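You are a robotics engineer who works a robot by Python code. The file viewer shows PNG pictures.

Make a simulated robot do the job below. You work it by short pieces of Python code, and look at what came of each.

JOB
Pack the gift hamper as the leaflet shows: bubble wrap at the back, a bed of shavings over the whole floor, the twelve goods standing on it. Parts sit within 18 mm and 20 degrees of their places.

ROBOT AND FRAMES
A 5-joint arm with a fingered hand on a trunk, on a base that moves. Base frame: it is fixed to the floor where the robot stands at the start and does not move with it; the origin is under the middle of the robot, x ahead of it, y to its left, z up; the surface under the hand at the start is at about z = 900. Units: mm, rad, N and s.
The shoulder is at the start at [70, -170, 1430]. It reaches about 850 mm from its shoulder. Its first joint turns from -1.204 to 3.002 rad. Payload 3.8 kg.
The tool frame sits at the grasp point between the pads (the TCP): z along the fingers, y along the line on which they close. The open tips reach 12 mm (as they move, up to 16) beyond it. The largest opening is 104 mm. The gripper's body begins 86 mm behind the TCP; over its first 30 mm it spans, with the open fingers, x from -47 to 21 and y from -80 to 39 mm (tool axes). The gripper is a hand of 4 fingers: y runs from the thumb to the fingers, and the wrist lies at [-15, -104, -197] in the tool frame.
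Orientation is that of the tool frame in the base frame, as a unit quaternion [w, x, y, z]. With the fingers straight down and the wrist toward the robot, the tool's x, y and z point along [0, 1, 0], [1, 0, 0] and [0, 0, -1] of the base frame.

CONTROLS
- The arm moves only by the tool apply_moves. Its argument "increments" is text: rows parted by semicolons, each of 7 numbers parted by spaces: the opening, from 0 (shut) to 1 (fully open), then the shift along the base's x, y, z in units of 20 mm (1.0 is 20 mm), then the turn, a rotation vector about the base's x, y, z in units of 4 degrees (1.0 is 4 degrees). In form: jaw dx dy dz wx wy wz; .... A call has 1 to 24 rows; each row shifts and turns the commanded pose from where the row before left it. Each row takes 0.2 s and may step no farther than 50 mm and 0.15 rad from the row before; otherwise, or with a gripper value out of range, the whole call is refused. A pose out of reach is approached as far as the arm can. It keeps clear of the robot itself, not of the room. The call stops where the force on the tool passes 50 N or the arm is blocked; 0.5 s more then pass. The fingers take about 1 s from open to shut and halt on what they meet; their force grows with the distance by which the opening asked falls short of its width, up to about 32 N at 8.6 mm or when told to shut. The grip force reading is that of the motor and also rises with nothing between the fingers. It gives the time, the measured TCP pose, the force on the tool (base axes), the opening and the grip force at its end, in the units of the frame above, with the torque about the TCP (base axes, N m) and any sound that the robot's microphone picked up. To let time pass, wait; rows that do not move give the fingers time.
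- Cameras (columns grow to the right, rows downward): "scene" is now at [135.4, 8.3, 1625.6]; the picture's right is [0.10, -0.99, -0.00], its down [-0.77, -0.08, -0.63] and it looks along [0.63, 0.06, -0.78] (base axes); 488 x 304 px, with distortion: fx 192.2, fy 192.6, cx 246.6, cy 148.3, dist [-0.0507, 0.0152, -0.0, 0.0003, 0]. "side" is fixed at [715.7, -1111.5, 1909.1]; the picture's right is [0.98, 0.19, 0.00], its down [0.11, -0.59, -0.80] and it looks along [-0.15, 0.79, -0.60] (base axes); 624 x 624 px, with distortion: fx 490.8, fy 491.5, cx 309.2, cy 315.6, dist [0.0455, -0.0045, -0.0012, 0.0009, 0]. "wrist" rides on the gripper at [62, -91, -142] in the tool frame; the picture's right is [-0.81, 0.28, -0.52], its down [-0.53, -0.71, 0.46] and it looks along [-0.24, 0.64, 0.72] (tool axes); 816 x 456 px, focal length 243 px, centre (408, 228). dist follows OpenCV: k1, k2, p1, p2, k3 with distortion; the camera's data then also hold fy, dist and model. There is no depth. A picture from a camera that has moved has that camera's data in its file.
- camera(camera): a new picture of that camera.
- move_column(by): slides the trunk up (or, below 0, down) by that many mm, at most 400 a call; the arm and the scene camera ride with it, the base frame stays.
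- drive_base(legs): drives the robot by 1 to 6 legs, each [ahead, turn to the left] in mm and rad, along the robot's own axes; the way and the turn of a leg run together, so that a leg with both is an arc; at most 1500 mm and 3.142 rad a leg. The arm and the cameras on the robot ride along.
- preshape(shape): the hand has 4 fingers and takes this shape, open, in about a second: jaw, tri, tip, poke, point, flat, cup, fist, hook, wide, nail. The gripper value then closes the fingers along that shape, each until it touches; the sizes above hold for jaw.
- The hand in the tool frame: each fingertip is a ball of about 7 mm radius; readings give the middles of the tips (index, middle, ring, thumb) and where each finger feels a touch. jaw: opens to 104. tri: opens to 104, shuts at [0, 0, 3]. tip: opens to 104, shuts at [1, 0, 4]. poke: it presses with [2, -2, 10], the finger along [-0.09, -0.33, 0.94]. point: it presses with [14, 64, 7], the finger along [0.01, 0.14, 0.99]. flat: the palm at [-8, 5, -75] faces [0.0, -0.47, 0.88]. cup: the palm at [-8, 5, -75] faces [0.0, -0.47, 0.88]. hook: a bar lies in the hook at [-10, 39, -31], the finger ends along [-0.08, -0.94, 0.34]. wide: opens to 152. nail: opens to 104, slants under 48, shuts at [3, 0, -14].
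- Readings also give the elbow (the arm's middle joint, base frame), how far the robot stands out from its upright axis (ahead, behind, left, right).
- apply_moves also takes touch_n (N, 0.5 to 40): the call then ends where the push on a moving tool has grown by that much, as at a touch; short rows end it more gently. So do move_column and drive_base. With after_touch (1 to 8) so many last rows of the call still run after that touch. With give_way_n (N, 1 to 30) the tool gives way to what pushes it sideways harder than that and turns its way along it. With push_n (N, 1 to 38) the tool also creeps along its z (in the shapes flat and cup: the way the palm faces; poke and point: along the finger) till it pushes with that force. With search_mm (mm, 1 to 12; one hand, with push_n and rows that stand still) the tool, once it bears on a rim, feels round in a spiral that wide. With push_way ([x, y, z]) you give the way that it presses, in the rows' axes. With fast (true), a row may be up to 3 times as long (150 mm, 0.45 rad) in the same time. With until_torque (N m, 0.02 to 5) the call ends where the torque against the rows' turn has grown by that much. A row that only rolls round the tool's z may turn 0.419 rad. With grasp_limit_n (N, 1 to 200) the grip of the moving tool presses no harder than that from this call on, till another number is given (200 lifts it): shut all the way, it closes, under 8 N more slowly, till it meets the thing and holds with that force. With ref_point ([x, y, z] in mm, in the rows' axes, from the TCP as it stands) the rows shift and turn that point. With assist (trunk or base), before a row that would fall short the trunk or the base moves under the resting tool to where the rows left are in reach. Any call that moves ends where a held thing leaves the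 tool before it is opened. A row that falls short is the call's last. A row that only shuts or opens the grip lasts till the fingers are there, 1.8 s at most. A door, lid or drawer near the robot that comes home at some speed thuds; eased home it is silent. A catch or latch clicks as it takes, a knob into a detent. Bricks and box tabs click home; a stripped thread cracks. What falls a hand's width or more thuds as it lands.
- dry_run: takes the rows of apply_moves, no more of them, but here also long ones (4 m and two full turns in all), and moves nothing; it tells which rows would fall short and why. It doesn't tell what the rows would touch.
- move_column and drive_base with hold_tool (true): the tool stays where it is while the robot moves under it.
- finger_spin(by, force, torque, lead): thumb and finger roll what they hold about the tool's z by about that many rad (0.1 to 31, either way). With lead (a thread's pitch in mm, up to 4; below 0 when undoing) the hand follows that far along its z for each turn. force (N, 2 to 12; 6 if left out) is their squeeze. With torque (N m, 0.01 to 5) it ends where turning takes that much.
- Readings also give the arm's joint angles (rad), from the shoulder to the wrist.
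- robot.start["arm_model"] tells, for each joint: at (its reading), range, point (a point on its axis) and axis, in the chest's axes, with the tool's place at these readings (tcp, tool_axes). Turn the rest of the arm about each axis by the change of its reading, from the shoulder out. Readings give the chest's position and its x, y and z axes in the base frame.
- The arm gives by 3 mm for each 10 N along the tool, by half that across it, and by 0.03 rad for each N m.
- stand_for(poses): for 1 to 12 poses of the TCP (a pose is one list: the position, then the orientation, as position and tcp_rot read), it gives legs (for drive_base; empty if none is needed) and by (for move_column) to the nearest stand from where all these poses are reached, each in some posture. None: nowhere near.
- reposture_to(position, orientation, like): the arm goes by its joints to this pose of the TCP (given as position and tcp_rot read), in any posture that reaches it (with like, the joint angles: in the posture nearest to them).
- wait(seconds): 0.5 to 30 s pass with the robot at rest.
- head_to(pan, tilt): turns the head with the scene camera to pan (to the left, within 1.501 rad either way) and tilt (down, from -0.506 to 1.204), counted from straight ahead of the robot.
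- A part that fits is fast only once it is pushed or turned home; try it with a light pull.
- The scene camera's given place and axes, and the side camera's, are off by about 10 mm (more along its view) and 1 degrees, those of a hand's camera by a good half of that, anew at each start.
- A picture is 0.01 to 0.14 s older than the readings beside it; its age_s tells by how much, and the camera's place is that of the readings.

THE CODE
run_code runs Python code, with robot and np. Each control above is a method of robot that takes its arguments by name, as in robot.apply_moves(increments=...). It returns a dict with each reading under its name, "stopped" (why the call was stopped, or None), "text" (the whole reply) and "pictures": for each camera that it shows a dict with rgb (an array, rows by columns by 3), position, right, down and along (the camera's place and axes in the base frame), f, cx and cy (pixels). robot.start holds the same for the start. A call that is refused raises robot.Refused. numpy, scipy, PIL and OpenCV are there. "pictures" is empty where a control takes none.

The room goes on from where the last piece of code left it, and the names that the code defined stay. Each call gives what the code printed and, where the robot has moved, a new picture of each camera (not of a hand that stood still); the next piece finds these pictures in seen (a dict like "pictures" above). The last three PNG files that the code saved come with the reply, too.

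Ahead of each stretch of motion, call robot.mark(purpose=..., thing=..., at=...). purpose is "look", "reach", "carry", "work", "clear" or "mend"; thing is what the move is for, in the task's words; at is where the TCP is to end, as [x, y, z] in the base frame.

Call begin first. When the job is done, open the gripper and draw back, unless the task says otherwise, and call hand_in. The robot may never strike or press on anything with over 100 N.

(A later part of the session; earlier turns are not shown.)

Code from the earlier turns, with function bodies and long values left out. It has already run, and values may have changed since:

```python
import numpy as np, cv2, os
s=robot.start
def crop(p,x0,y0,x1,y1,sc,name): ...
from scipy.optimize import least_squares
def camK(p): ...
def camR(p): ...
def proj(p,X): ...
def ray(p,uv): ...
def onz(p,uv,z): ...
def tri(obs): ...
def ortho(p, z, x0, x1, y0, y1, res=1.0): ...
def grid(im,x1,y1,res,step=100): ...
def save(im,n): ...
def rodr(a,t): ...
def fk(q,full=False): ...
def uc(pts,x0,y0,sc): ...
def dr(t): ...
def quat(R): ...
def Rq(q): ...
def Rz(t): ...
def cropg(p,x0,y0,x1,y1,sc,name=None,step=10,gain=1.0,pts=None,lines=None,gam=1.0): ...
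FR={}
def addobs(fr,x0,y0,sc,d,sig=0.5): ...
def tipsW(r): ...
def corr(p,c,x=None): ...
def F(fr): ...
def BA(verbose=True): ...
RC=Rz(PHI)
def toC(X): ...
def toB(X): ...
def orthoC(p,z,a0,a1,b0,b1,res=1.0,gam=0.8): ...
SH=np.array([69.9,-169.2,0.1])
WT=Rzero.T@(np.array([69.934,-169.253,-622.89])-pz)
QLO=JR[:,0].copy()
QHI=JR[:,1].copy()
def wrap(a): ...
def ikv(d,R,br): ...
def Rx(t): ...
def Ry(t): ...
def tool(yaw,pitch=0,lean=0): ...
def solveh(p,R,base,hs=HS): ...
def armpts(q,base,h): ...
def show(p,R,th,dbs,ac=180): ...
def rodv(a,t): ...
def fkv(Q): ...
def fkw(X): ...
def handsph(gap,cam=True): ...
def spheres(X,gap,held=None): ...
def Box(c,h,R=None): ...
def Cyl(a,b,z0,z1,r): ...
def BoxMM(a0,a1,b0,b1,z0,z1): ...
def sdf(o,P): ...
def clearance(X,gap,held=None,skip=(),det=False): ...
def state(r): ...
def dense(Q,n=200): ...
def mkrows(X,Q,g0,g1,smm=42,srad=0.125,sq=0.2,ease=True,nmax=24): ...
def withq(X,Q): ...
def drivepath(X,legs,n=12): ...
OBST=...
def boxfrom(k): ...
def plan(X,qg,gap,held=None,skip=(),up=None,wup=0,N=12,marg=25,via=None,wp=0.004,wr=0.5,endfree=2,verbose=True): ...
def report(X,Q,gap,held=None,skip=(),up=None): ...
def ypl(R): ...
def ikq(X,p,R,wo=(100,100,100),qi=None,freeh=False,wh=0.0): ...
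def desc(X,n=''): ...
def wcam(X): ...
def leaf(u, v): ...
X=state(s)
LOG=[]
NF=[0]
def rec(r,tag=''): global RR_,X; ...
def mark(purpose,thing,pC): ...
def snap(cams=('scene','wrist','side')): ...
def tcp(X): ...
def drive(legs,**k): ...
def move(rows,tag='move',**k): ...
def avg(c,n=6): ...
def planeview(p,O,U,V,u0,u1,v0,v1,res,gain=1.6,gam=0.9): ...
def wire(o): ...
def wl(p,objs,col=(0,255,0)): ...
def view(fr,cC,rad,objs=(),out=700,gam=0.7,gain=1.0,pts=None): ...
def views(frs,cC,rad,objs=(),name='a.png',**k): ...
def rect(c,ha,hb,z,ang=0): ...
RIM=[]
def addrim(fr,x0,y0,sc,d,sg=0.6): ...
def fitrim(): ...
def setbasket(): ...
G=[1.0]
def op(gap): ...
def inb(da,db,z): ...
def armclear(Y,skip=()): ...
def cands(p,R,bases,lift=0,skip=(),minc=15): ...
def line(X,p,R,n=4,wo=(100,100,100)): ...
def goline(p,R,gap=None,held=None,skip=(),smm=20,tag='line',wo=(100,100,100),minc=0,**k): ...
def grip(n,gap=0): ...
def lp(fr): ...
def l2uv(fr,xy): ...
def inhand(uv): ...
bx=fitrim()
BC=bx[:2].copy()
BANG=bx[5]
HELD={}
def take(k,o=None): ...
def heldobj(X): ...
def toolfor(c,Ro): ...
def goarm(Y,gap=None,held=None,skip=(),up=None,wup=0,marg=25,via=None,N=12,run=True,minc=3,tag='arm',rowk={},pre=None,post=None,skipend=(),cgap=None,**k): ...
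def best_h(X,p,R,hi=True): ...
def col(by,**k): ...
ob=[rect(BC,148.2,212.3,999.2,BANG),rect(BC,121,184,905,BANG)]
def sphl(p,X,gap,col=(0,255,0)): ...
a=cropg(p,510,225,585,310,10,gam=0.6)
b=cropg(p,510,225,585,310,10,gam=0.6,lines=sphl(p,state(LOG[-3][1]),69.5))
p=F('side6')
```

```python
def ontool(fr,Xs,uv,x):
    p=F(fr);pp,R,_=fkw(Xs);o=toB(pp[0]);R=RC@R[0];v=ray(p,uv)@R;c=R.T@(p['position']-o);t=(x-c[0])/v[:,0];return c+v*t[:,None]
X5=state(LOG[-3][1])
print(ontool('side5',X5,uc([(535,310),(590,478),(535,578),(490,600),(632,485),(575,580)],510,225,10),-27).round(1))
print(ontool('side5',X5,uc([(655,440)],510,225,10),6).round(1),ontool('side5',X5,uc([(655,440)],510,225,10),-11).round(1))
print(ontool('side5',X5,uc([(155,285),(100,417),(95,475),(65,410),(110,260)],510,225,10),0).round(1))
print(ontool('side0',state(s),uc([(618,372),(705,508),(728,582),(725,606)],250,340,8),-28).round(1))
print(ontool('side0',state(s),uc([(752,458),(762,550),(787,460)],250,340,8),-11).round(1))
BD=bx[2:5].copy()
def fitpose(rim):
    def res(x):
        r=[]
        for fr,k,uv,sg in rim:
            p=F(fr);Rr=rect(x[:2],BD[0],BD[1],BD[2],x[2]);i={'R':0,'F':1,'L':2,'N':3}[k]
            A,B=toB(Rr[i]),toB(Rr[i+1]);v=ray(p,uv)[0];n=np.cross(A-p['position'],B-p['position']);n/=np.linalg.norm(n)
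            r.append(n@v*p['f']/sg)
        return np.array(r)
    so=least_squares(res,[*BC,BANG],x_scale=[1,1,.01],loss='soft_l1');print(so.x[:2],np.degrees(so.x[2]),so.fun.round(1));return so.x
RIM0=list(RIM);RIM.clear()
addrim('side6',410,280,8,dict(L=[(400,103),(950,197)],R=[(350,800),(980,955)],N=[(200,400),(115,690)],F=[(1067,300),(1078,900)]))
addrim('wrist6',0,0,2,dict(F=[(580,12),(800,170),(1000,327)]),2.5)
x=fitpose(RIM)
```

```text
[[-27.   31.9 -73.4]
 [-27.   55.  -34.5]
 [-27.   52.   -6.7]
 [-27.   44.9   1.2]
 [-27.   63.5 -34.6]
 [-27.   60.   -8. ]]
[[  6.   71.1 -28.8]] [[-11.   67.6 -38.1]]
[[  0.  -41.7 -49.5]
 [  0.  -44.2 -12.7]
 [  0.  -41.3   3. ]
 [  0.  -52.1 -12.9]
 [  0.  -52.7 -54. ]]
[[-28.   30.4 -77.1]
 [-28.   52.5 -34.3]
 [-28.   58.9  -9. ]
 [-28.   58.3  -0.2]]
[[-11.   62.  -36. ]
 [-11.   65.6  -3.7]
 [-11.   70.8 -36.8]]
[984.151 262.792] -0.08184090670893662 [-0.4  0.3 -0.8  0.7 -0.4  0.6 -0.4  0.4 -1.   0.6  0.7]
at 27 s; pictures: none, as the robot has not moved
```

```python
BC=x[:2].copy();BANG=x[2];setbasket()
def handsph(gap,cam=True):
    y=gap/2+7.5;S=[];k=(104-gap)
    for x,dz,dp,dd in ((6,0,-1,0),(-11,1,0,1),(-28,-3,-5,-2)):
        pip=np.array([x,64.5+dp-0.17*k-0.0009*k*k,-35]);tip=np.array([x,y,3+dz]);m=np.array([x,31,-74])
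        dip=np.array([x,y+min(4+0.2*k,14)+dd,-4+dz])
        S+=[[*tip,7.3],[*dip,8],[*pip,9.3],[*(pip+m)/2,9.5],[*m,10]]
    tip=np.array([0,-(gap/2+6.5),2.5]);ip=tip+[0,-2.5,-15.5];mc=np.array([0,-42-0.2*(gap-69),-50]);tb=np.array([2,-40,-80])
    S+=[[*tip,7.5],[*ip,8.3],[*(ip+mc)/2,9],[*mc,11],[*tb,17]]
    for x in (-28,3):
        for yy,zz in ((17,-86),(-10,-102),(-35,-114),(-58,-124)): S.append([x,yy,zz,19])
    S+=[[-15,-72,-153,40]]
    if cam: S+=[[62,-91,-142,22]]
    return np.array(S,float)
def put(k=None):
    o=heldobj(X);k=k or HELD['name'];yaw=np.arctan2(o['R'][1,0],o['R'][0,0]);o['R']=Rz(yaw);OBST[k]=o
    print('put',k,o['c'].round(1),'rel',(Rz(-BANG)[:2,:2]@(o['c'][:2]-BC)).round(1),np.degrees(yaw-BANG).round(1));HELD.clear();return o
def release(gap,shift=(0,0,0),n=2):
    d=toB(shift)/20/n;g=op(gap)
    r=move(['%.4f %.4f %.4f %.4f 0 0 0'%(g,*d)]*n,'open');G[0]=g;return r
mark('clear','bubble wrap',tcp(X)+[-3,0,120])
put();release(80,(-3,0,0))
col(120)
snap()
```

```text
put bw1 [1054.   178.9  925.6] rel [ 69.9 -83.8] -0.4
open t 27.4 stop None tcpC [1050.1  181.2  931.1] ypl [-0.4 -1.3  1.2] F [-1.5 -0.3 -1. ] gap 78.4 gf 0.1 base [200.9 307.8] 91.43 h 1088.5 q [ 1.84  1.93  0.36 -1.26 -0.4 ] ['touch: [-, [-10.9, 64.2, -9.3], -, -]', "joints allow a turn about the tool's z of: [0.0, 0.0]"]
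col t 29.4 stop None tcpC [1049.8  181.6 1049.4] ypl [-0.4 -1.3  1.2] F [ 0.5  0.1 -0.1] gap 79.8 gf 0.1 base [200.7 309. ] 91.44 h 1204.3 q [ 1.84  1.93  0.37 -1.27 -0.4 ] []
frames ['scene7', 'wrist7', 'side7']
at 29 s; pictures: scene, wrist, side
```

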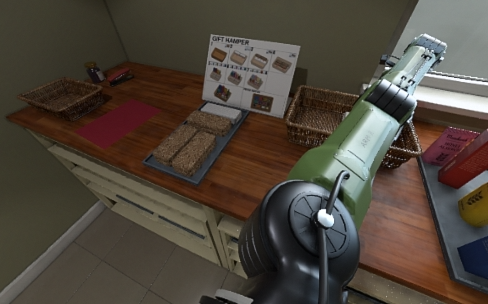

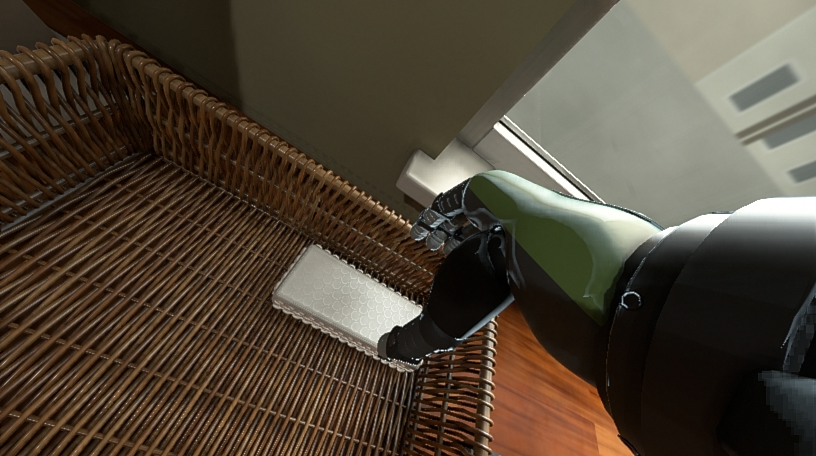

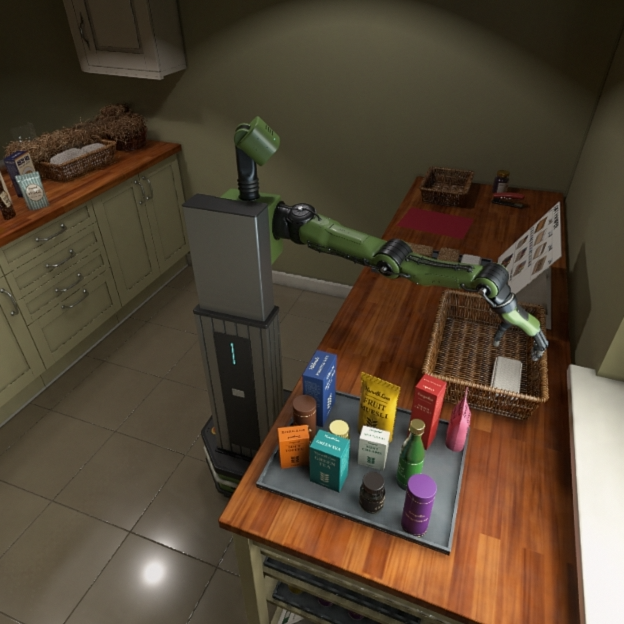

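```python
from scipy.ndimage import map_coordinates,gaussian_filter
def rimpts():
    P=[]
    for off in np.arange(-8,8.1,2):
        r_=rect([0,0],BD[0]+off,BD[1]+off,BD[2]+np.sqrt(max(0,36-off**2))*0.5)
        for i in range(4): P.append(np.linspace(r_[i],r_[i+1],150))
    return np.vstack(P)
RP=rimpts()
def samp(p,P):
    uv=proj(p,toB(P));g=np.log(gaussian_filter(p['rgb'].astype(float),(0.5,0.5,0))+8)
    return np.stack([map_coordinates(g[...,c],[uv[:,1],uv[:,0]],order=1) for c in range(3)],1)
def posed(x): return RP@Rz(x[2]).T+[x[0],x[1],0]
B0=np.r_[bx[:2],bx[5]];REF=samp(F('side0'),posed(B0))
def trackbasket(fr,upd=True):
    global BC,BANG
    p=F(fr);g=np.log(gaussian_filter(p['rgb'].astype(float),(0.5,0.5,0))+8)
    def res(x):
        uv=proj(p,toB(posed(x)));v=np.stack([map_coordinates(g[...,c],[uv[:,1],uv[:,0]],order=1) for c in range(3)],1)
        d=(v-REF).reshape(9,-1,3);d=d-d.mean(0,keepdims=True);return d.ravel()
    best=None
    for d0 in ([0,0,0],[3,0,0],[-3,0,0]):
        so=least_squares(res,np.r_[BC,BANG]+d0,x_scale=[1,1,.005],loss='cauchy',f_scale=0.06,diff_step=None,jac='3-point')
        if best is None or so.cost<best.cost: best=so
    print('basket',fr,best.x[:2].round(1),np.degrees(best.x[2]).round(2),'cost',round(best.cost,1))
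    if upd: BC=best.x[:2].copy();BANG=best.x[2];setbasket()
trackbasket('side4',False);trackbasket('side6',False);trackbasket('side7')
def bwire(): return [rect(BC,BD[0],BD[1],BD[2],BANG),rect(BC,121,184,905,BANG)]
_=cropg(F('wrist7'),0,0,600,456,2,'a.png',gam=0.65,gain=1.2,lines=wl(F('wrist7'),bwire())+wl(F('wrist7'),[OBST['bw1']],(255,0,0)))
OBST['bw2']=Box([891,770,924],[36,85,18]);OBST['sC']=Box([806,781,928],[36,85,22])
p=F('side6');a=cropg(p,425,238,495,292,12,gam=0.6);b=cropg(p,425,238,495,292,12,gam=0.6,lines=wl(p,[OBST['bw2'],OBST['sC']]));save(np.hstack([a,b]),'b.png')
save(np.hstack([grid(orthoC(F(f),z,740,960,660,900,0.35,gam=0.55),960,900,0.35,20) for f,z in (('wrist3',944),('wrist4',944))]),'c.png')
```

```text
basket side4 [977.8 265.9] -0.7 cost 2.0
basket side6 [984.6 264.3] 0.52 cost 27.1
basket side7 [985.8 264.4] 0.68 cost 30.3
at 29 s; pictures: a.png, b.png, c.png
```

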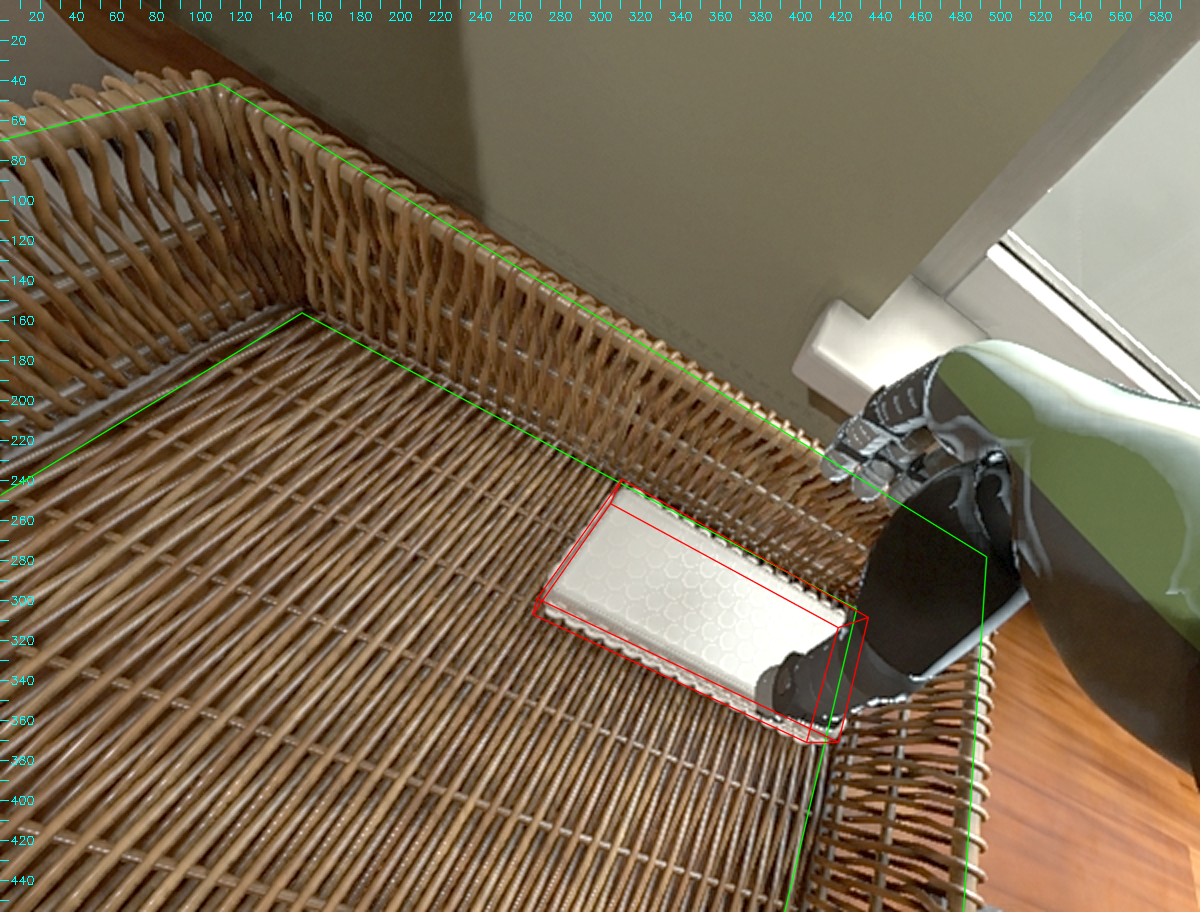

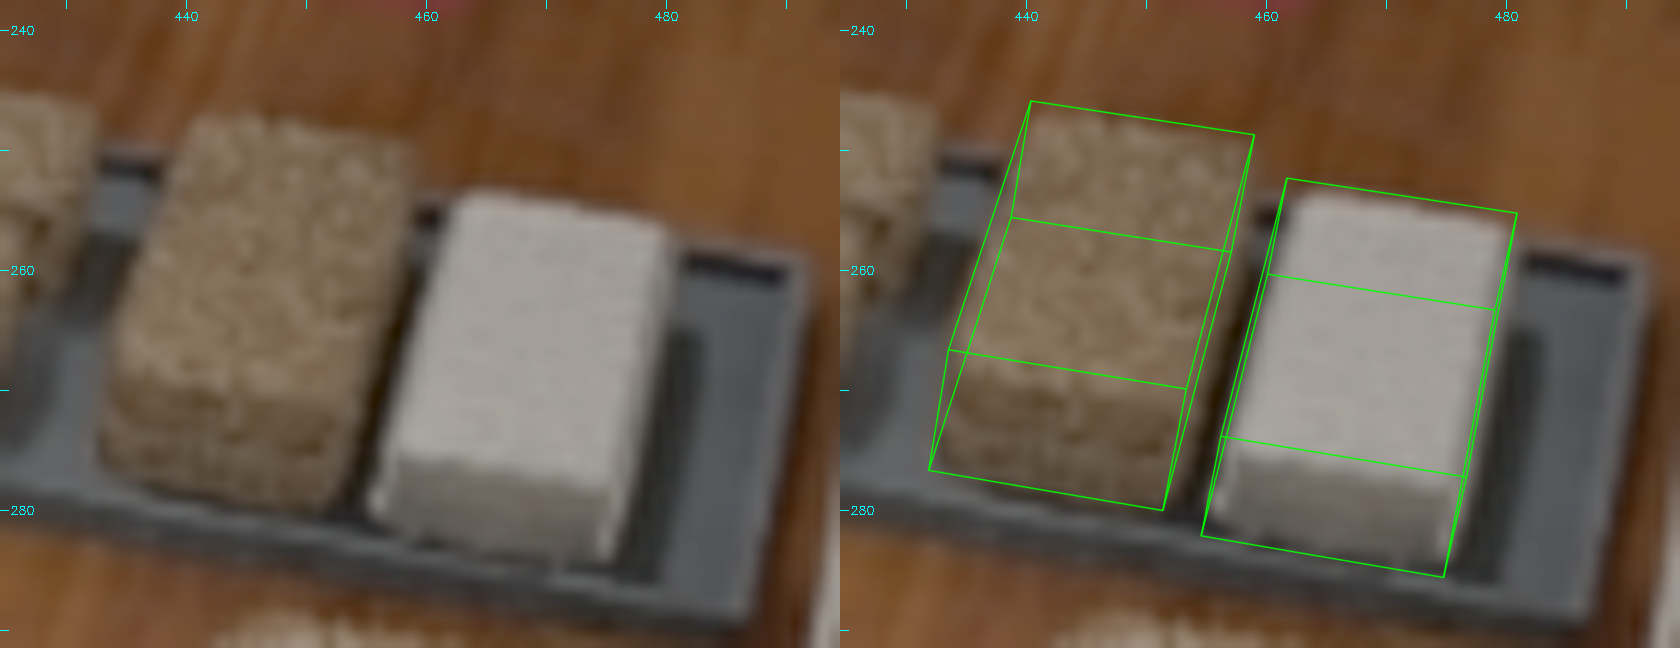

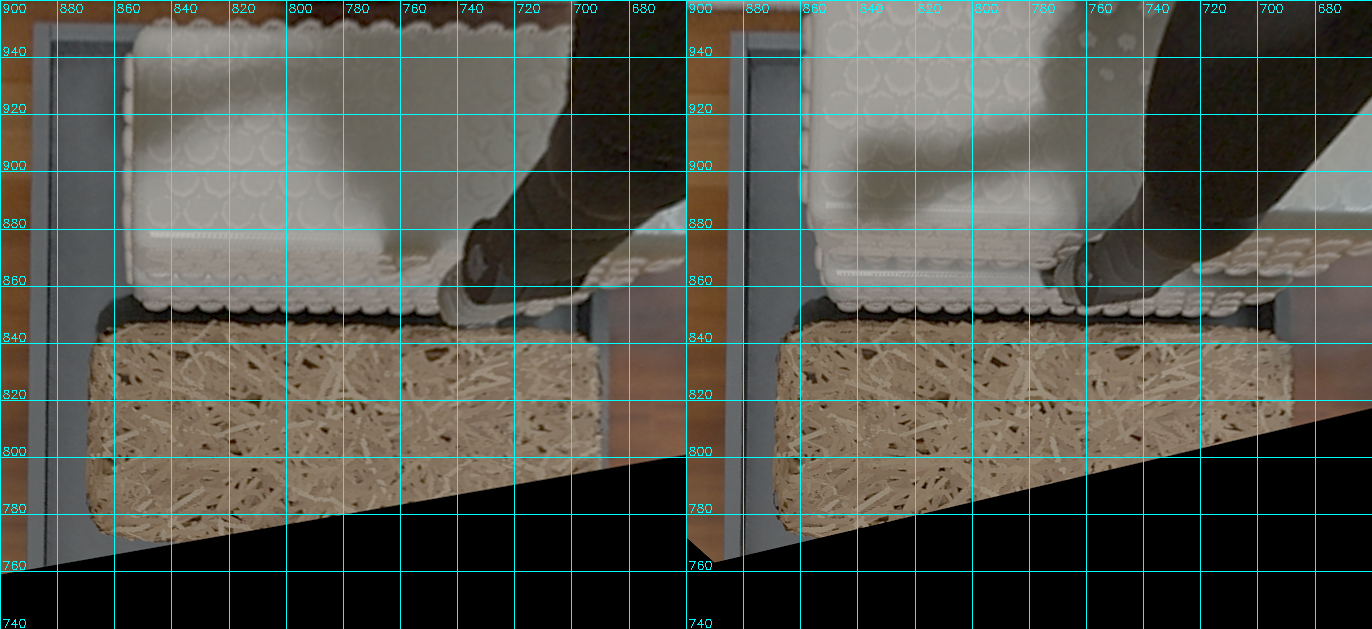

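```python
def setbasket():
    Rb=Rz(BANG);t=np.arctan2(22,100)
    for k,c,h,R in (('N',[-134.2,0,951],[4,205,50],Ry(-t)),('F',[134.2,0,951],[4,205,50],Ry(t)),('L',[0,197.5,951],[142,4,50],Rx(-t)),('R',[0,-197.5,951],[142,4,50],Rx(t))):
        OBST['basket#'+k]=Box(Rb@np.array(c)+[BC[0],BC[1],0],h,Rb@R)
    for k,c,h in (('n',[-148,0,999],[7,218,7]),('f',[148,0,999],[7,218,7]),('l',[0,212,999],[154,7,7]),('r',[0,-212,999],[154,7,7])):
        OBST['basket#'+k]=Box(Rb@np.array(c)+[BC[0],BC[1],0],h,Rb)
setbasket()
def candv(p,R,bases,lift=0,minc=20,skip=(),hs=np.arange(850,1486,4.0),jm=0.06):
    bases=np.array(bases,float);Rb=rodv(np.array([0,0,1.]),bases[:,2]);Wc=np.array(p,float)+R@WT
    W=np.einsum('nji,nj->ni',Rb,Wc-np.c_[bases[:,:2],np.zeros(len(bases))])-SH
    keep=np.hypot(W[:,0],W[:,1])<626;bases,Rb,W=bases[keep],Rb[keep],W[keep]
    if not len(W): return np.zeros((0,9))
    Rl=Rb.transpose(0,2,1)@R;d=W[:,None]-np.c_[0*hs,0*hs,hs][None];out=[]
    for br in (0,1):
        q,g,ok=ikv(d,Rl[:,None],br)
        I,J=np.where(ok[:,:-1]&ok[:,1:]&(g[:,:-1]*g[:,1:]<=0)&(np.abs(g[:,:-1]-g[:,1:])<0.3))
        t=g[I,J]/(g[I,J]-g[I,J+1]+1e-15);h=hs[J]+t*(hs[J+1]-hs[J]);qq,_,_=ikv(W[I]-np.c_[0*h,0*h,h],Rl[I],br)
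        m=(qq>QLO+jm).all(1)&(qq<QHI-jm).all(1)&(h+lift<1484)&(qq[:,1]>-0.1)
        out.append(np.c_[bases[I],h,qq][m])
    out=np.vstack(out)
    if len(out): out=out[armclear(out,skip)>=minc]
    return out
def tcost(A,B,dz=0):
    A=A[:,None];B=B[None];db=np.abs(A[...,1]-B[...,1]);same=db<1;t1=np.abs(A[...,2]-np.pi/2);t2=np.abs(B[...,2]-np.pi/2)
    turn=np.where(same,np.abs(A[...,2]-B[...,2]),t1+t2);nseg=np.where(same,turn>0.01,1+(t1>0.01)*1.0+(t2>0.01))
    return db/400+turn*1.6+0.35*nseg+0.6*np.linalg.norm(A[...,4:]-B[...,4:],axis=-1)+np.abs(A[...,3]-B[...,3]-dz)/300
def dp(X,sets):
    prev=np.atleast_2d(X).copy();prev[0,2]=np.round(prev[0,2]/np.radians(5))*np.radians(5);cost=np.zeros(1);back=[]
    for S in sets:
        C=cost[:,None]+tcost(prev,S);back.append(C.argmin(0));cost=C.min(0);prev=S
    i=cost.argmin();tot=cost[i];out=[]
    for S,b in zip(sets[::-1],back[::-1]): out.append(S[i]);i=b[i]
    return out[::-1],tot
OBST['sC']=Box([807.5,780,928],[37,86,22],Rz(0.01))
bases=[(202,X[1]+b,np.radians(t)) for b in range(-900,901,15) for t in range(-20,141,5)]
ba=np.degrees(BANG)
seq=[('bw2',[([897,773,934],tool(0))]),('BL',[(inb(64.5,91,934),tool(ba))]),
 ('sC1',[([807,782,944],tool(0))]),('BRt',[(inb(68,-85,958),tool(ba))]),('sC2',[([807,782,922],tool(0))]),('BLt',[(inb(68,90,958),tool(ba))]),
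 ('sA1',[([647,737,944],tool(y)) for y in (90,-90)]),('ML',[(inb(-36,90,922),tool(ba))]),('sA2',[([647,737,922],tool(y)) for y in (90,-90)]),('MR',[(inb(-36,-85,922),tool(ba))]),
 ('sB1',[([649,829,944],tool(y)) for y in (90,-90)]),('FL',[(inb(-75,90,940),tool(ba))]),('sB2',[([649,829,922],tool(y)) for y in (90,-90)]),('FR',[(inb(-75,-85,940),tool(ba))])]
sets=[np.vstack([candv(p,R,bases,lift=100) for p,R in o]) for n,o in seq];print([len(S) for S in sets])
sol,tot=dp(X,sets);print(tot)
for (n,_),Y in zip(seq,sol): desc(Y,n)
```

```text
[189, 118, 168, 215, 162, 247, 414, 178, 415, 123, 379, 241, 393, 168]
29.32801682097058
bw2 base [202. 309.] 90.0 h 1057.0 q [ 1.03  0.97  1.03 -1.79  0.78] tcp [896.9 773.1 934.1] ypl [0. 0. 0.] elbow [652. 558. 985.]
BL base [202. 189.] 105.0 h 982.0 q [ 1.54  1.77  0.52 -1.46  0.06] tcp [1049.2  356.2  934.1] ypl [0.7 0.  0. ] elbow [ 686.  321. 1014.]
sC1 base [202. 189.] 105.0 h 1113.0 q [ 0.94  1.04  0.9  -1.73  1.  ] tcp [806.9 782.1 944. ] ypl [0. 0. 0.] elbow [ 589.  528. 1036.]
BRt base [202. 189.] 105.0 h 1089.0 q [ 1.75  2.03  0.41 -1.28 -0.27] tcp [1054.9  180.3  958.1] ypl [0.7 0.  0. ] elbow [ 681.  231. 1091.]
sC2 base [202. 189.] 105.0 h 1091.0 q [ 0.94  1.04  0.9  -1.73  1.  ] tcp [806.9 782.1 922. ] ypl [0. 0. 0.] elbow [ 589.  528. 1014.]
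BLt base [202. 189.] 105.0 h 1013.0 q [ 1.54  1.78  0.49 -1.43  0.06] tcp [1052.7  355.3  958.1] ypl [0.7 0.  0. ] elbow [ 686.  320. 1046.]
sA1 base [202.   9.] 135.0 h 980.0 q [ 1.98  1.4   0.46 -1.59 -0.7 ] tcp [646.8 737.2 944.2] ypl [90.  0.  0.] elbow [ 478.  445. 1031.]
ML base [202.   9.] 135.0 h 938.0 q [ 1.39  2.12  0.44 -1.48  0.26] tcp [948.7 354.1 922. ] ypl [ 0.7 -0.   0. ] elbow [ 597.  262. 1001.]
sA2 base [202.   9.] 135.0 h 958.0 q [ 1.98  1.4   0.46 -1.59 -0.7 ] tcp [646.9 737.  922.1] ypl [90.  0.  0.] elbow [ 478.  445. 1009.]
MR base [202. 429.] 90.0 h 1025.0 q [ 2.01  2.08  0.88 -1.69 -0.67] tcp [950.9 179.  922.1] ypl [0.7 0.  0. ] elbow [668. 337. 982.]
sB1 base [202. 429.] 90.0 h 1361.0 q [-0.93  1.73  1.83 -0.25  1.73] tcp [649.1 828.5 943.8] ypl [90.  -0.1 -0. ] elbow [ 706.  561. 1371.]
FL base [202. 684.] 40.0 h 1357.0 q [-1.09  1.67  1.13  0.05  2.26] tcp [908.8 352.6 939.6] ypl [ 0.6 -0.3 -0.2] elbow [ 615.  369. 1347.]
sB2 base [202. 684.] 45.0 h 1174.0 q [-0.62  2.33  2.28 -0.08  1.76] tcp [649.  828.8 922. ] ypl [90. -0.  0.] elbow [ 659.  552. 1346.]
FR base [202. 684.] 35.0 h 1200.0 q [-1.06  1.7   0.42  0.81  2.21] tcp [911.7 178.4 940.1] ypl [ 0.7 -0.   0. ] elbow [ 593.  340. 1196.]
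at 29 s; pictures: none, as the robot has not moved
```

```python
from collections import defaultdict
bases2=[(202,b,np.radians(t)) for b in range(100,320,10) for t in range(92,121,2)]
tab=defaultdict(dict)
for n,o in seq[:6]:
    S=candv(*o[0],bases2,lift=100,minc=10);c=armclear(S)
    for Y,cc in zip(S,c):
        k=(int(Y[1]),int(round(np.degrees(Y[2]))))
        tab[k].setdefault(n,[]).append((int(Y[3]),int(cc),round(Y[6],2)))
for k,v in sorted(tab.items()):
    if len(v)==6 or (len(v)==5 and 'bw2' not in v and min(max(t[1] for t in u) for u in v.values())>28): print(k,{n:[(t[0],t[1]) for t in u] for n,u in v.items()})
```

```text
(160, 108) {'BL': [(999, 32)], 'sC1': [(1206, 134), (1233, 140)], 'BRt': [(1093, 75)], 'sC2': [(1184, 112), (1211, 118)], 'BLt': [(1032, 57)]}
(170, 108) {'BL': [(996, 30)], 'sC1': [(1133, 99), (1306, 142)], 'BRt': [(1106, 81)], 'sC2': [(1111, 77), (1284, 120)], 'BLt': [(1030, 55)]}
at 29 s; pictures: none, as the robot has not moved
```

```python
tab=defaultdict(dict)
seqb=[('bw2',[897,770,934],0),('BL',inb(64.5,88,934),ba),('sC1',[807,782,944],0),('BRt',inb(68,-82,958),ba),('sC2',[807,782,922],0),('BLt',inb(68,90,958),ba)]
bases2=[(202,b,np.radians(t)) for b in range(160,280,5) for t in range(94,116,1)]
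for n,p,yw in seqb:
    S=np.vstack([candv(p,tool(yw,pi,le),bases2,lift=100,minc=10,jm=0.03) for pi in (0,2.5) for le in (-2,0,2)]);c=armclear(S)
    for Y,cc in zip(S,c):
        k=(int(Y[1]),int(round(np.degrees(Y[2]))))
        tab[k].setdefault(n,[]).append((int(cc),int(Y[3]),Y))
res=[(min(max(t[0] for t in u) for u in v.values()),k) for k,v in tab.items() if len(v)==6];res.sort(reverse=True)
for c,k in res[:8]: print(c,k,{n:max(t[:2] for t in u) for n,u in tab[k].items()})
```

```text
33 (195, 110) {'bw2': (115, 1122), 'BL': (35, 1003), 'sC1': (137, 1371), 'BRt': (84, 1134), 'sC2': (33, 1040), 'BLt': (62, 1038)}
32 (195, 109) {'bw2': (118, 1134), 'BL': (32, 997), 'sC1': (137, 1382), 'BRt': (82, 1138), 'sC2': (115, 1360), 'BLt': (58, 1031)}
31 (210, 109) {'bw2': (128, 1208), 'BL': (31, 997), 'sC1': (37, 1041), 'BRt': (81, 1120), 'sC2': (115, 1376), 'BLt': (56, 1031)}
31 (205, 109) {'bw2': (116, 1111), 'BL': (31, 997), 'sC1': (43, 1050), 'BRt': (83, 1135), 'sC2': (115, 1366), 'BLt': (57, 1031)}
31 (200, 109) {'bw2': (127, 1147), 'BL': (31, 997), 'sC1': (137, 1378), 'BRt': (88, 1159), 'sC2': (115, 1356), 'BLt': (57, 1031)}
29 (195, 108) {'bw2': (127, 1192), 'BL': (29, 992), 'sC1': (142, 1360), 'BRt': (74, 1115), 'sC2': (120, 1338), 'BLt': (54, 1026)}
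28 (210, 108) {'bw2': (128, 1189), 'BL': (28, 992), 'sC1': (39, 1049), 'BRt': (89, 1163), 'sC2': (115, 1371), 'BLt': (53, 1025)}
28 (205, 108) {'bw2': (117, 1120), 'BL': (28, 992), 'sC1': (137, 1383), 'BRt': (82, 1140), 'sC2': (115, 1376), 'BLt': (53, 1025)}
at 29 s; pictures: none, as the robot has not moved
```

```python
def godrive(legs,held=None,skip=(),minc=10,gap=None):
    DP=drivepath(X,legs);c=clearance(DP,gap or RR_['finger_gap'],held,skip)[0].min()
    print(' drive',np.round(legs,2).tolist(),'a max',DP[:,0].max().round(),clearance(DP,gap or RR_['finger_gap'],held,skip,True)[:3])
    if c<minc or DP[:,0].max()>214: raise Exception('drive not run')
    return drive(legs)
def ikh(X,p,R,qi,h0,wh=0.02,wo=(300,300,300)):
    """solve with the trunk free, held softly near h0"""
    Y=np.r_[X[:3],h0,qi];return ikq(Y,np.array(p,float),R,wo,freeh=True,wh=wh)
mark('reach','bubble wrap',[897,770,934])
godrive([[-108,0],[0,np.radians(108.3)-X[2]]])
for h0 in (1100,1150,1200,1250):
    Y=ikq(np.r_[X[:3],h0,[1.0,1.1,0.5,-1.3,0.9]],np.array([897,770,934]),tool(0),(300,300,300));desc(Y)
```

```text
drive [[-108.0, 0.0], [0.0, 0.29]] a max 203.0 [('basket#r', (31, 12, 'hand5')), ('basket#f', (34, 19, 'hand5')), ('basket#R', (36, 12, 'hand5'))]
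drive t 31.6 stop None tcpC [1055.6  320.8 1049.8] ypl [15.8 -1.2  1.1] F [-0.4  0.4  0.4] gap 79.8 gf 0.1 base [204.2 205.4] 107.7 h 1204.6 q [ 1.84  1.93  0.37 -1.26 -0.4 ] []
 base [204. 205.] 107.7 h 1100.0 q [ 1.07  1.19  0.55 -1.43  0.85] tcp [896.9 769.9 934. ] ypl [0.8 0.9 1.7] elbow [ 606.  539. 1066.]
 base [204. 205.] 107.7 h 1150.0 q [ 1.03  1.16  0.44 -1.33  0.89] tcp [897. 770. 934.] ypl [0.2 0.2 0.3] elbow [ 600.  544. 1106.]
 base [204. 205.] 107.7 h 1200.0 q [ 1.    1.12  0.31 -1.19  0.94] tcp [897. 770. 934.] ypl [0.1 0.2 0.3] elbow [ 593.  550. 1146.]
 base [204. 205.] 107.7 h 1250.0 q [ 0.85  1.07  0.31 -1.08  1.07] tcp [896.8 769.9 934.1] ypl [-0.3  4.4  0.1] elbow [ 586.  549. 1166.]
at 32 s; pictures: scene, wrist, side
```

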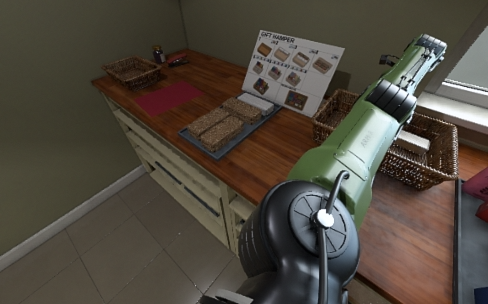

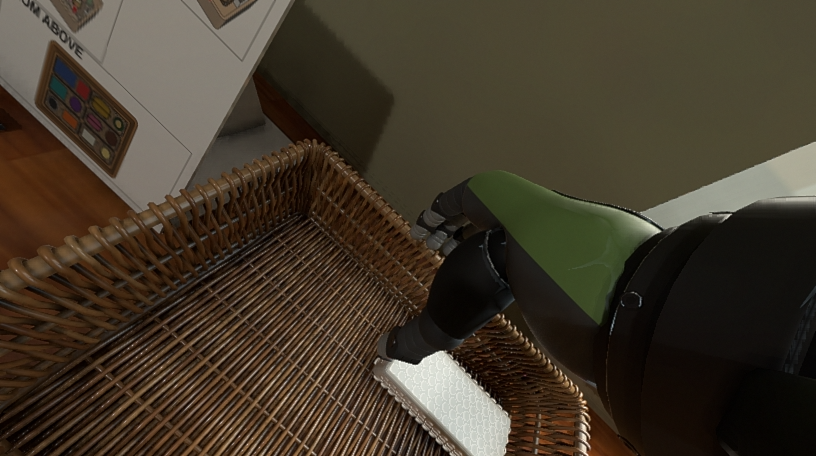

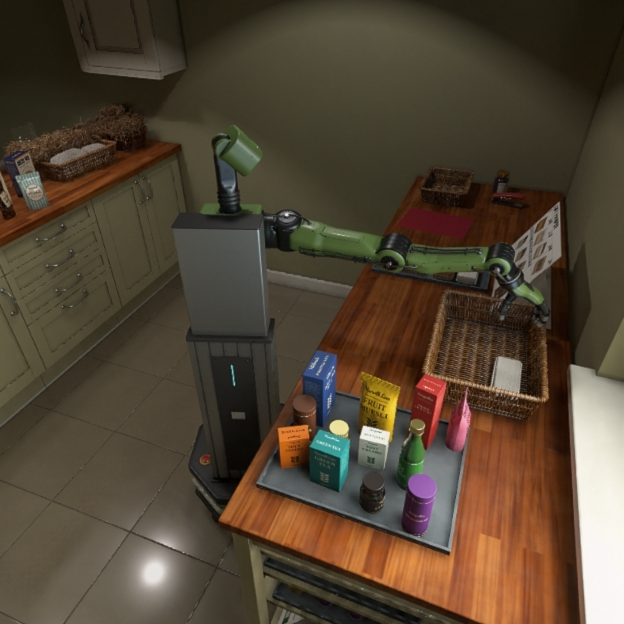

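```python
Y=ikq(np.r_[X[:3],1150,[1.0,1.1,0.5,-1.3,0.9]],np.array([897,771,934]),tool(0.3),(300,300,300));Y[3]=X[3];desc(Y)
goarm(Y,gap=83,marg=35)
snap()
p=F('wrist%d'%NF[0]);tw=toC(tipsW(RR_));print(tw)
_=cropg(p,200,170,560,456,4,'a.png',gam=0.65,gain=1.3,lines=wl(p,[OBST['bw2'],OBST['sC']])+wl(p,[np.array([tw[3],[tw[3][0],tw[3][1],932]])],(255,0,0)))
```

```text
base [204. 205.] 107.7 h 1205.0 q [ 1.04  1.16  0.44 -1.32  0.89] tcp [897.  771.  988.6] ypl [0.5 0.2 0.4] elbow [ 600.  545. 1161.]
 path len 500.0 straight 481.0 z 989.0 1083.0 tilt None [('sC', (29, 59, 'hand15')), ('leaflet', (34, 21, 'hand1')), ('basket#f', (36, 0, 'hand5')), ('bw2', (37, 59, 'hand15')), ('basket#F', (41, 0, 'hand5'))]
 rows 14 every row is in reach mid clearance 28.6
arm t 34.9 stop None tcpC [896.1 770.8 988.6] ypl [0.5 0.1 0.5] F [-0.3  0.2  0.1] gap 82.9 gf 0.0 base [203.8 204.4] 107.65 h 1204.6 q [ 1.04  1.15  0.44 -1.32  0.89] ["joints allow a turn about the tool's z of: [0.0, 0.0]"]
frames ['scene8', 'wrist8', 'side8']
[[945.386 777.101 984.655]
 [944.426 760.492 984.608]
 [944.665 743.06  988.457]
 [845.835 770.55  985.797]]
at 35 s; pictures: scene, wrist, side, a.png
```

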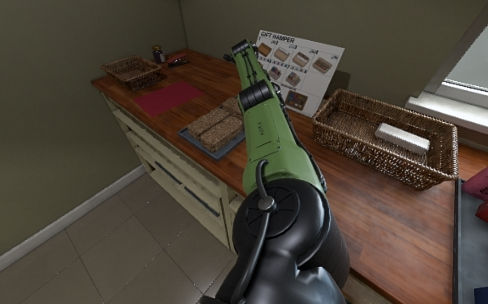

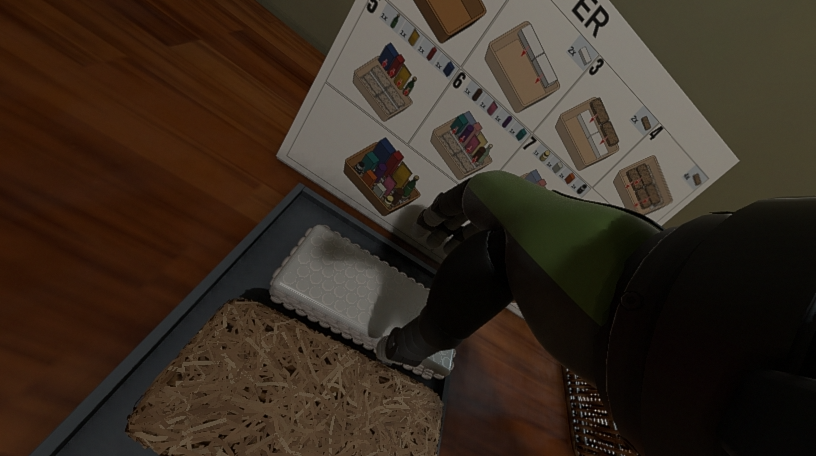

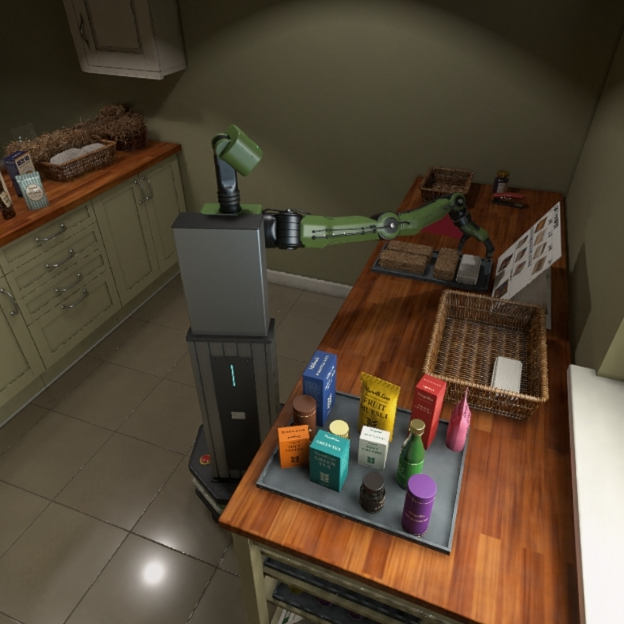

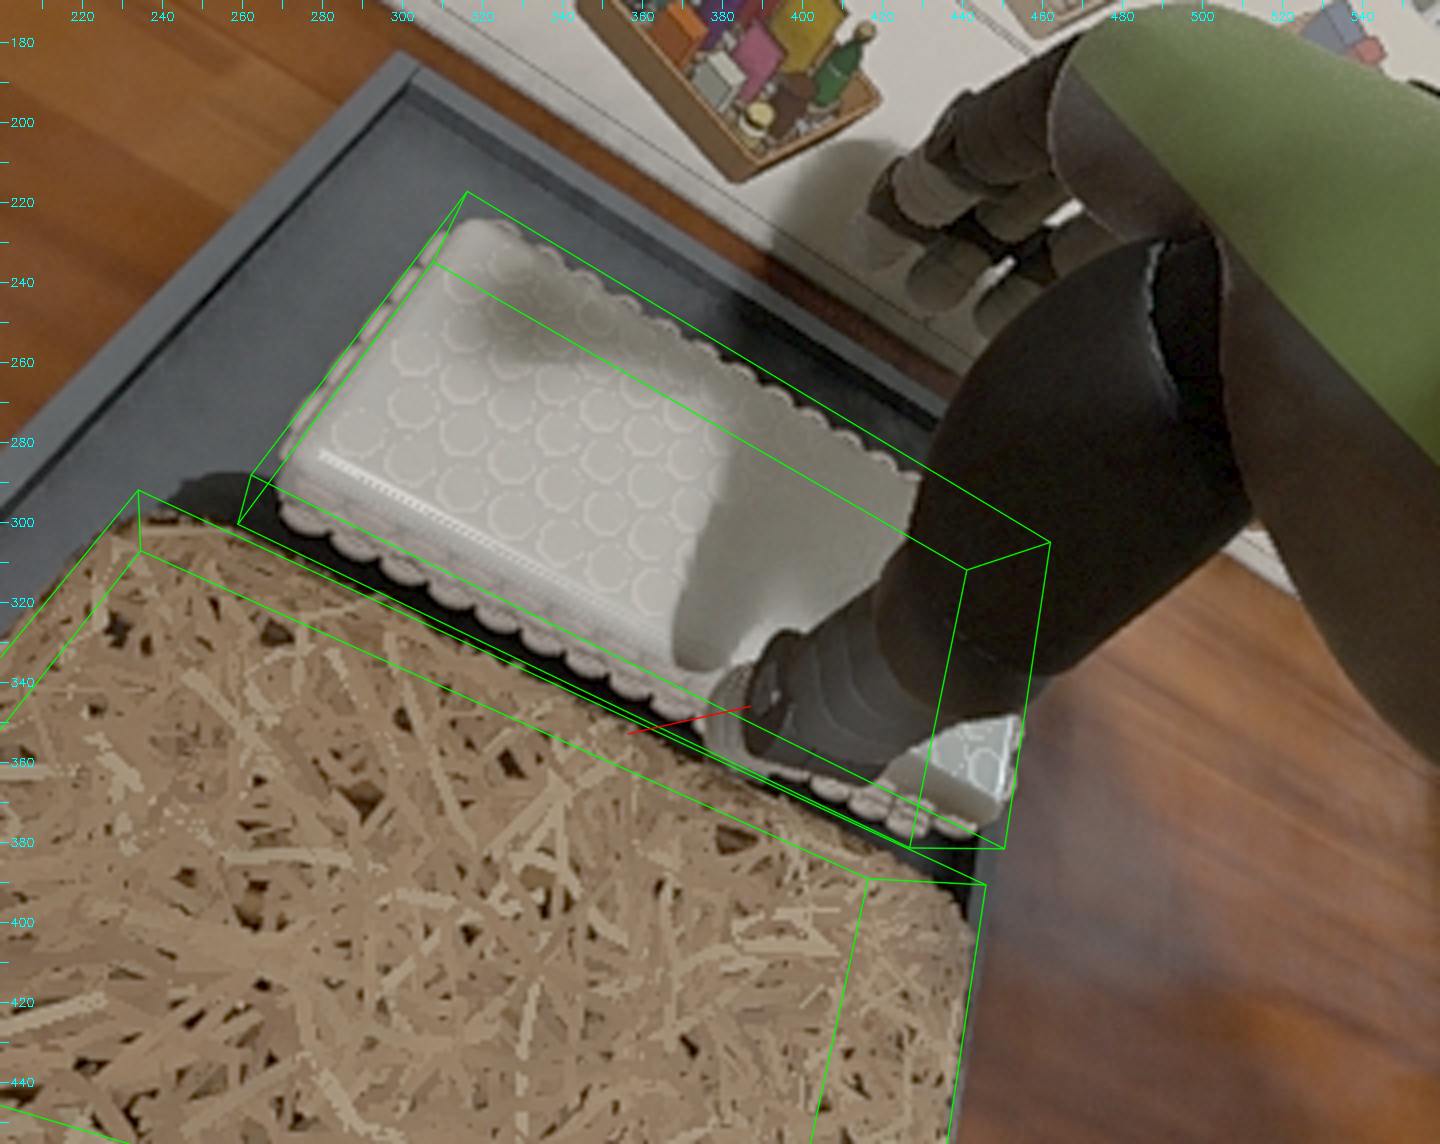

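```python
goline([900.5,771,968],tool(0.5))
print(toC(tipsW(RR_))[3])
col(933.5-tcp(X)[2],touch_n=4)
print(toC(tipsW(RR_))[3])
```

```text
aim base [204. 204.] 107.7 h 1205.0 q [ 1.03  1.14  0.37 -1.24  0.9 ] tcp [900.5 771.  968. ] ypl [0.9 0.6 0.9] elbow [ 597.  545. 1158.]
 path len 21.0 straight 21.0 z 968.0 989.0 tilt None [('sC', (9, 59, 'hand15')), ('bw2', (16, 59, 'hand15')), ('leaflet', (53, 59, 'hand6')), ('counter', (58, 59, 'hand5')), ('sA', (113, 59, 'hand16'))]
line t 36.0 stop None tcpC [901.3 769.7 967.6] ypl [0.6 0.6 0.7] F [-0.1  0.6 -0.2] gap 82.9 gf 0.0 base [203.7 204.2] 107.66 h 1205.3 q [ 1.03  1.14  0.37 -1.24  0.91] ["joints allow a turn about the tool's z of: [0.0, 0.0]"]
[851.039 769.329 964.384]
col t 38.5 stop None tcpC [902.1 770.5 932.9] ypl [0.6 0.6 0.9] F [-0.4 -0.3  1. ] gap 82.9 gf 0.1 base [204.4 205.1] 107.65 h 1173.8 q [ 1.03  1.14  0.36 -1.23  0.91] []
[851.798 770.187 929.696]
at 39 s; pictures: scene, wrist, side
```

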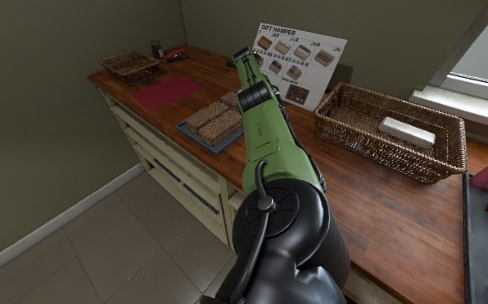

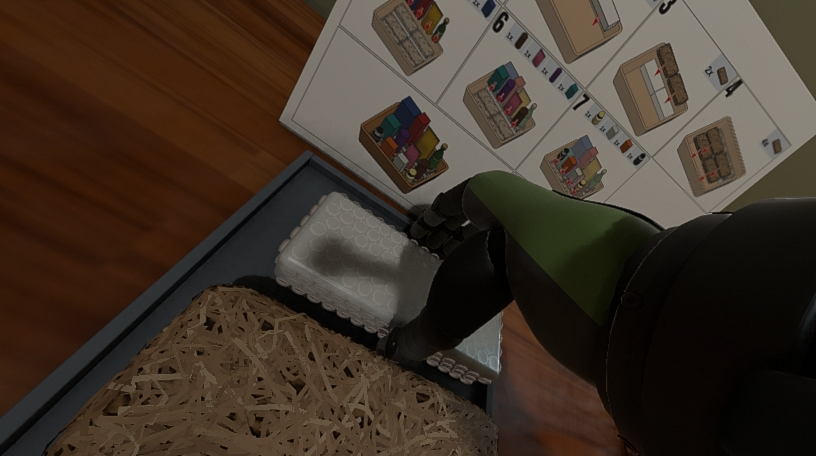

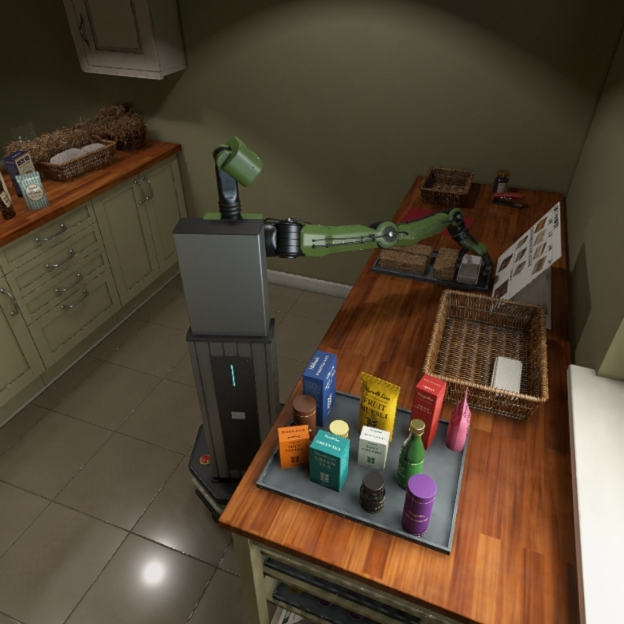

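```python
import re,ast
def touches(r):
    for l in r['text'].split('\n'):
        if l.startswith('touch:'): return eval(re.sub(r'(?<=[\[ ])-(?=[,\]])','None',l[6:].strip()))
    return [None]*4
r=grip(8)
snap(('wrist',))
p=F('wrist%d'%NF[0]);pp,R,_=fkw(X)
o=Box([pp[0,0]+1.4,769,923.5],[36,85,17.5],Rz(0.01))
_=cropg(p,200,150,560,420,4,'a.png',gam=0.65,gain=1.3,lines=wl(p,[o]))
```

```text
grip t 40.2 stop None tcpC [900.7 770.6 932.3] ypl [0.6 0.7 0.9] F [ 0.2 -0.1  0.9] gap 66.5 gf 8.2 base [203.  205.1] 107.65 h 1173.1 q [ 1.02  1.14  0.36 -1.23  0.91] ['mean force: [0.06, 0.03, 0.08]', 'touch: [[7.0, 36.0, 3.5], [-10.5, 34.9, 3.7], [-27.3, 34.9, 0.2], [0.3, -36.3, 2.7]]', "joints allow a turn about the tool's z of: [0.0, 0.0]"]
[[6.8, 41.2, 3.7], [-10.8, 41.3, 3.6], [-27.7, 40.4, -0.1], [0.0, -41.7, 3.1]]
frames ['wrist9']
at 40 s; pictures: scene, wrist, side, a.png
```

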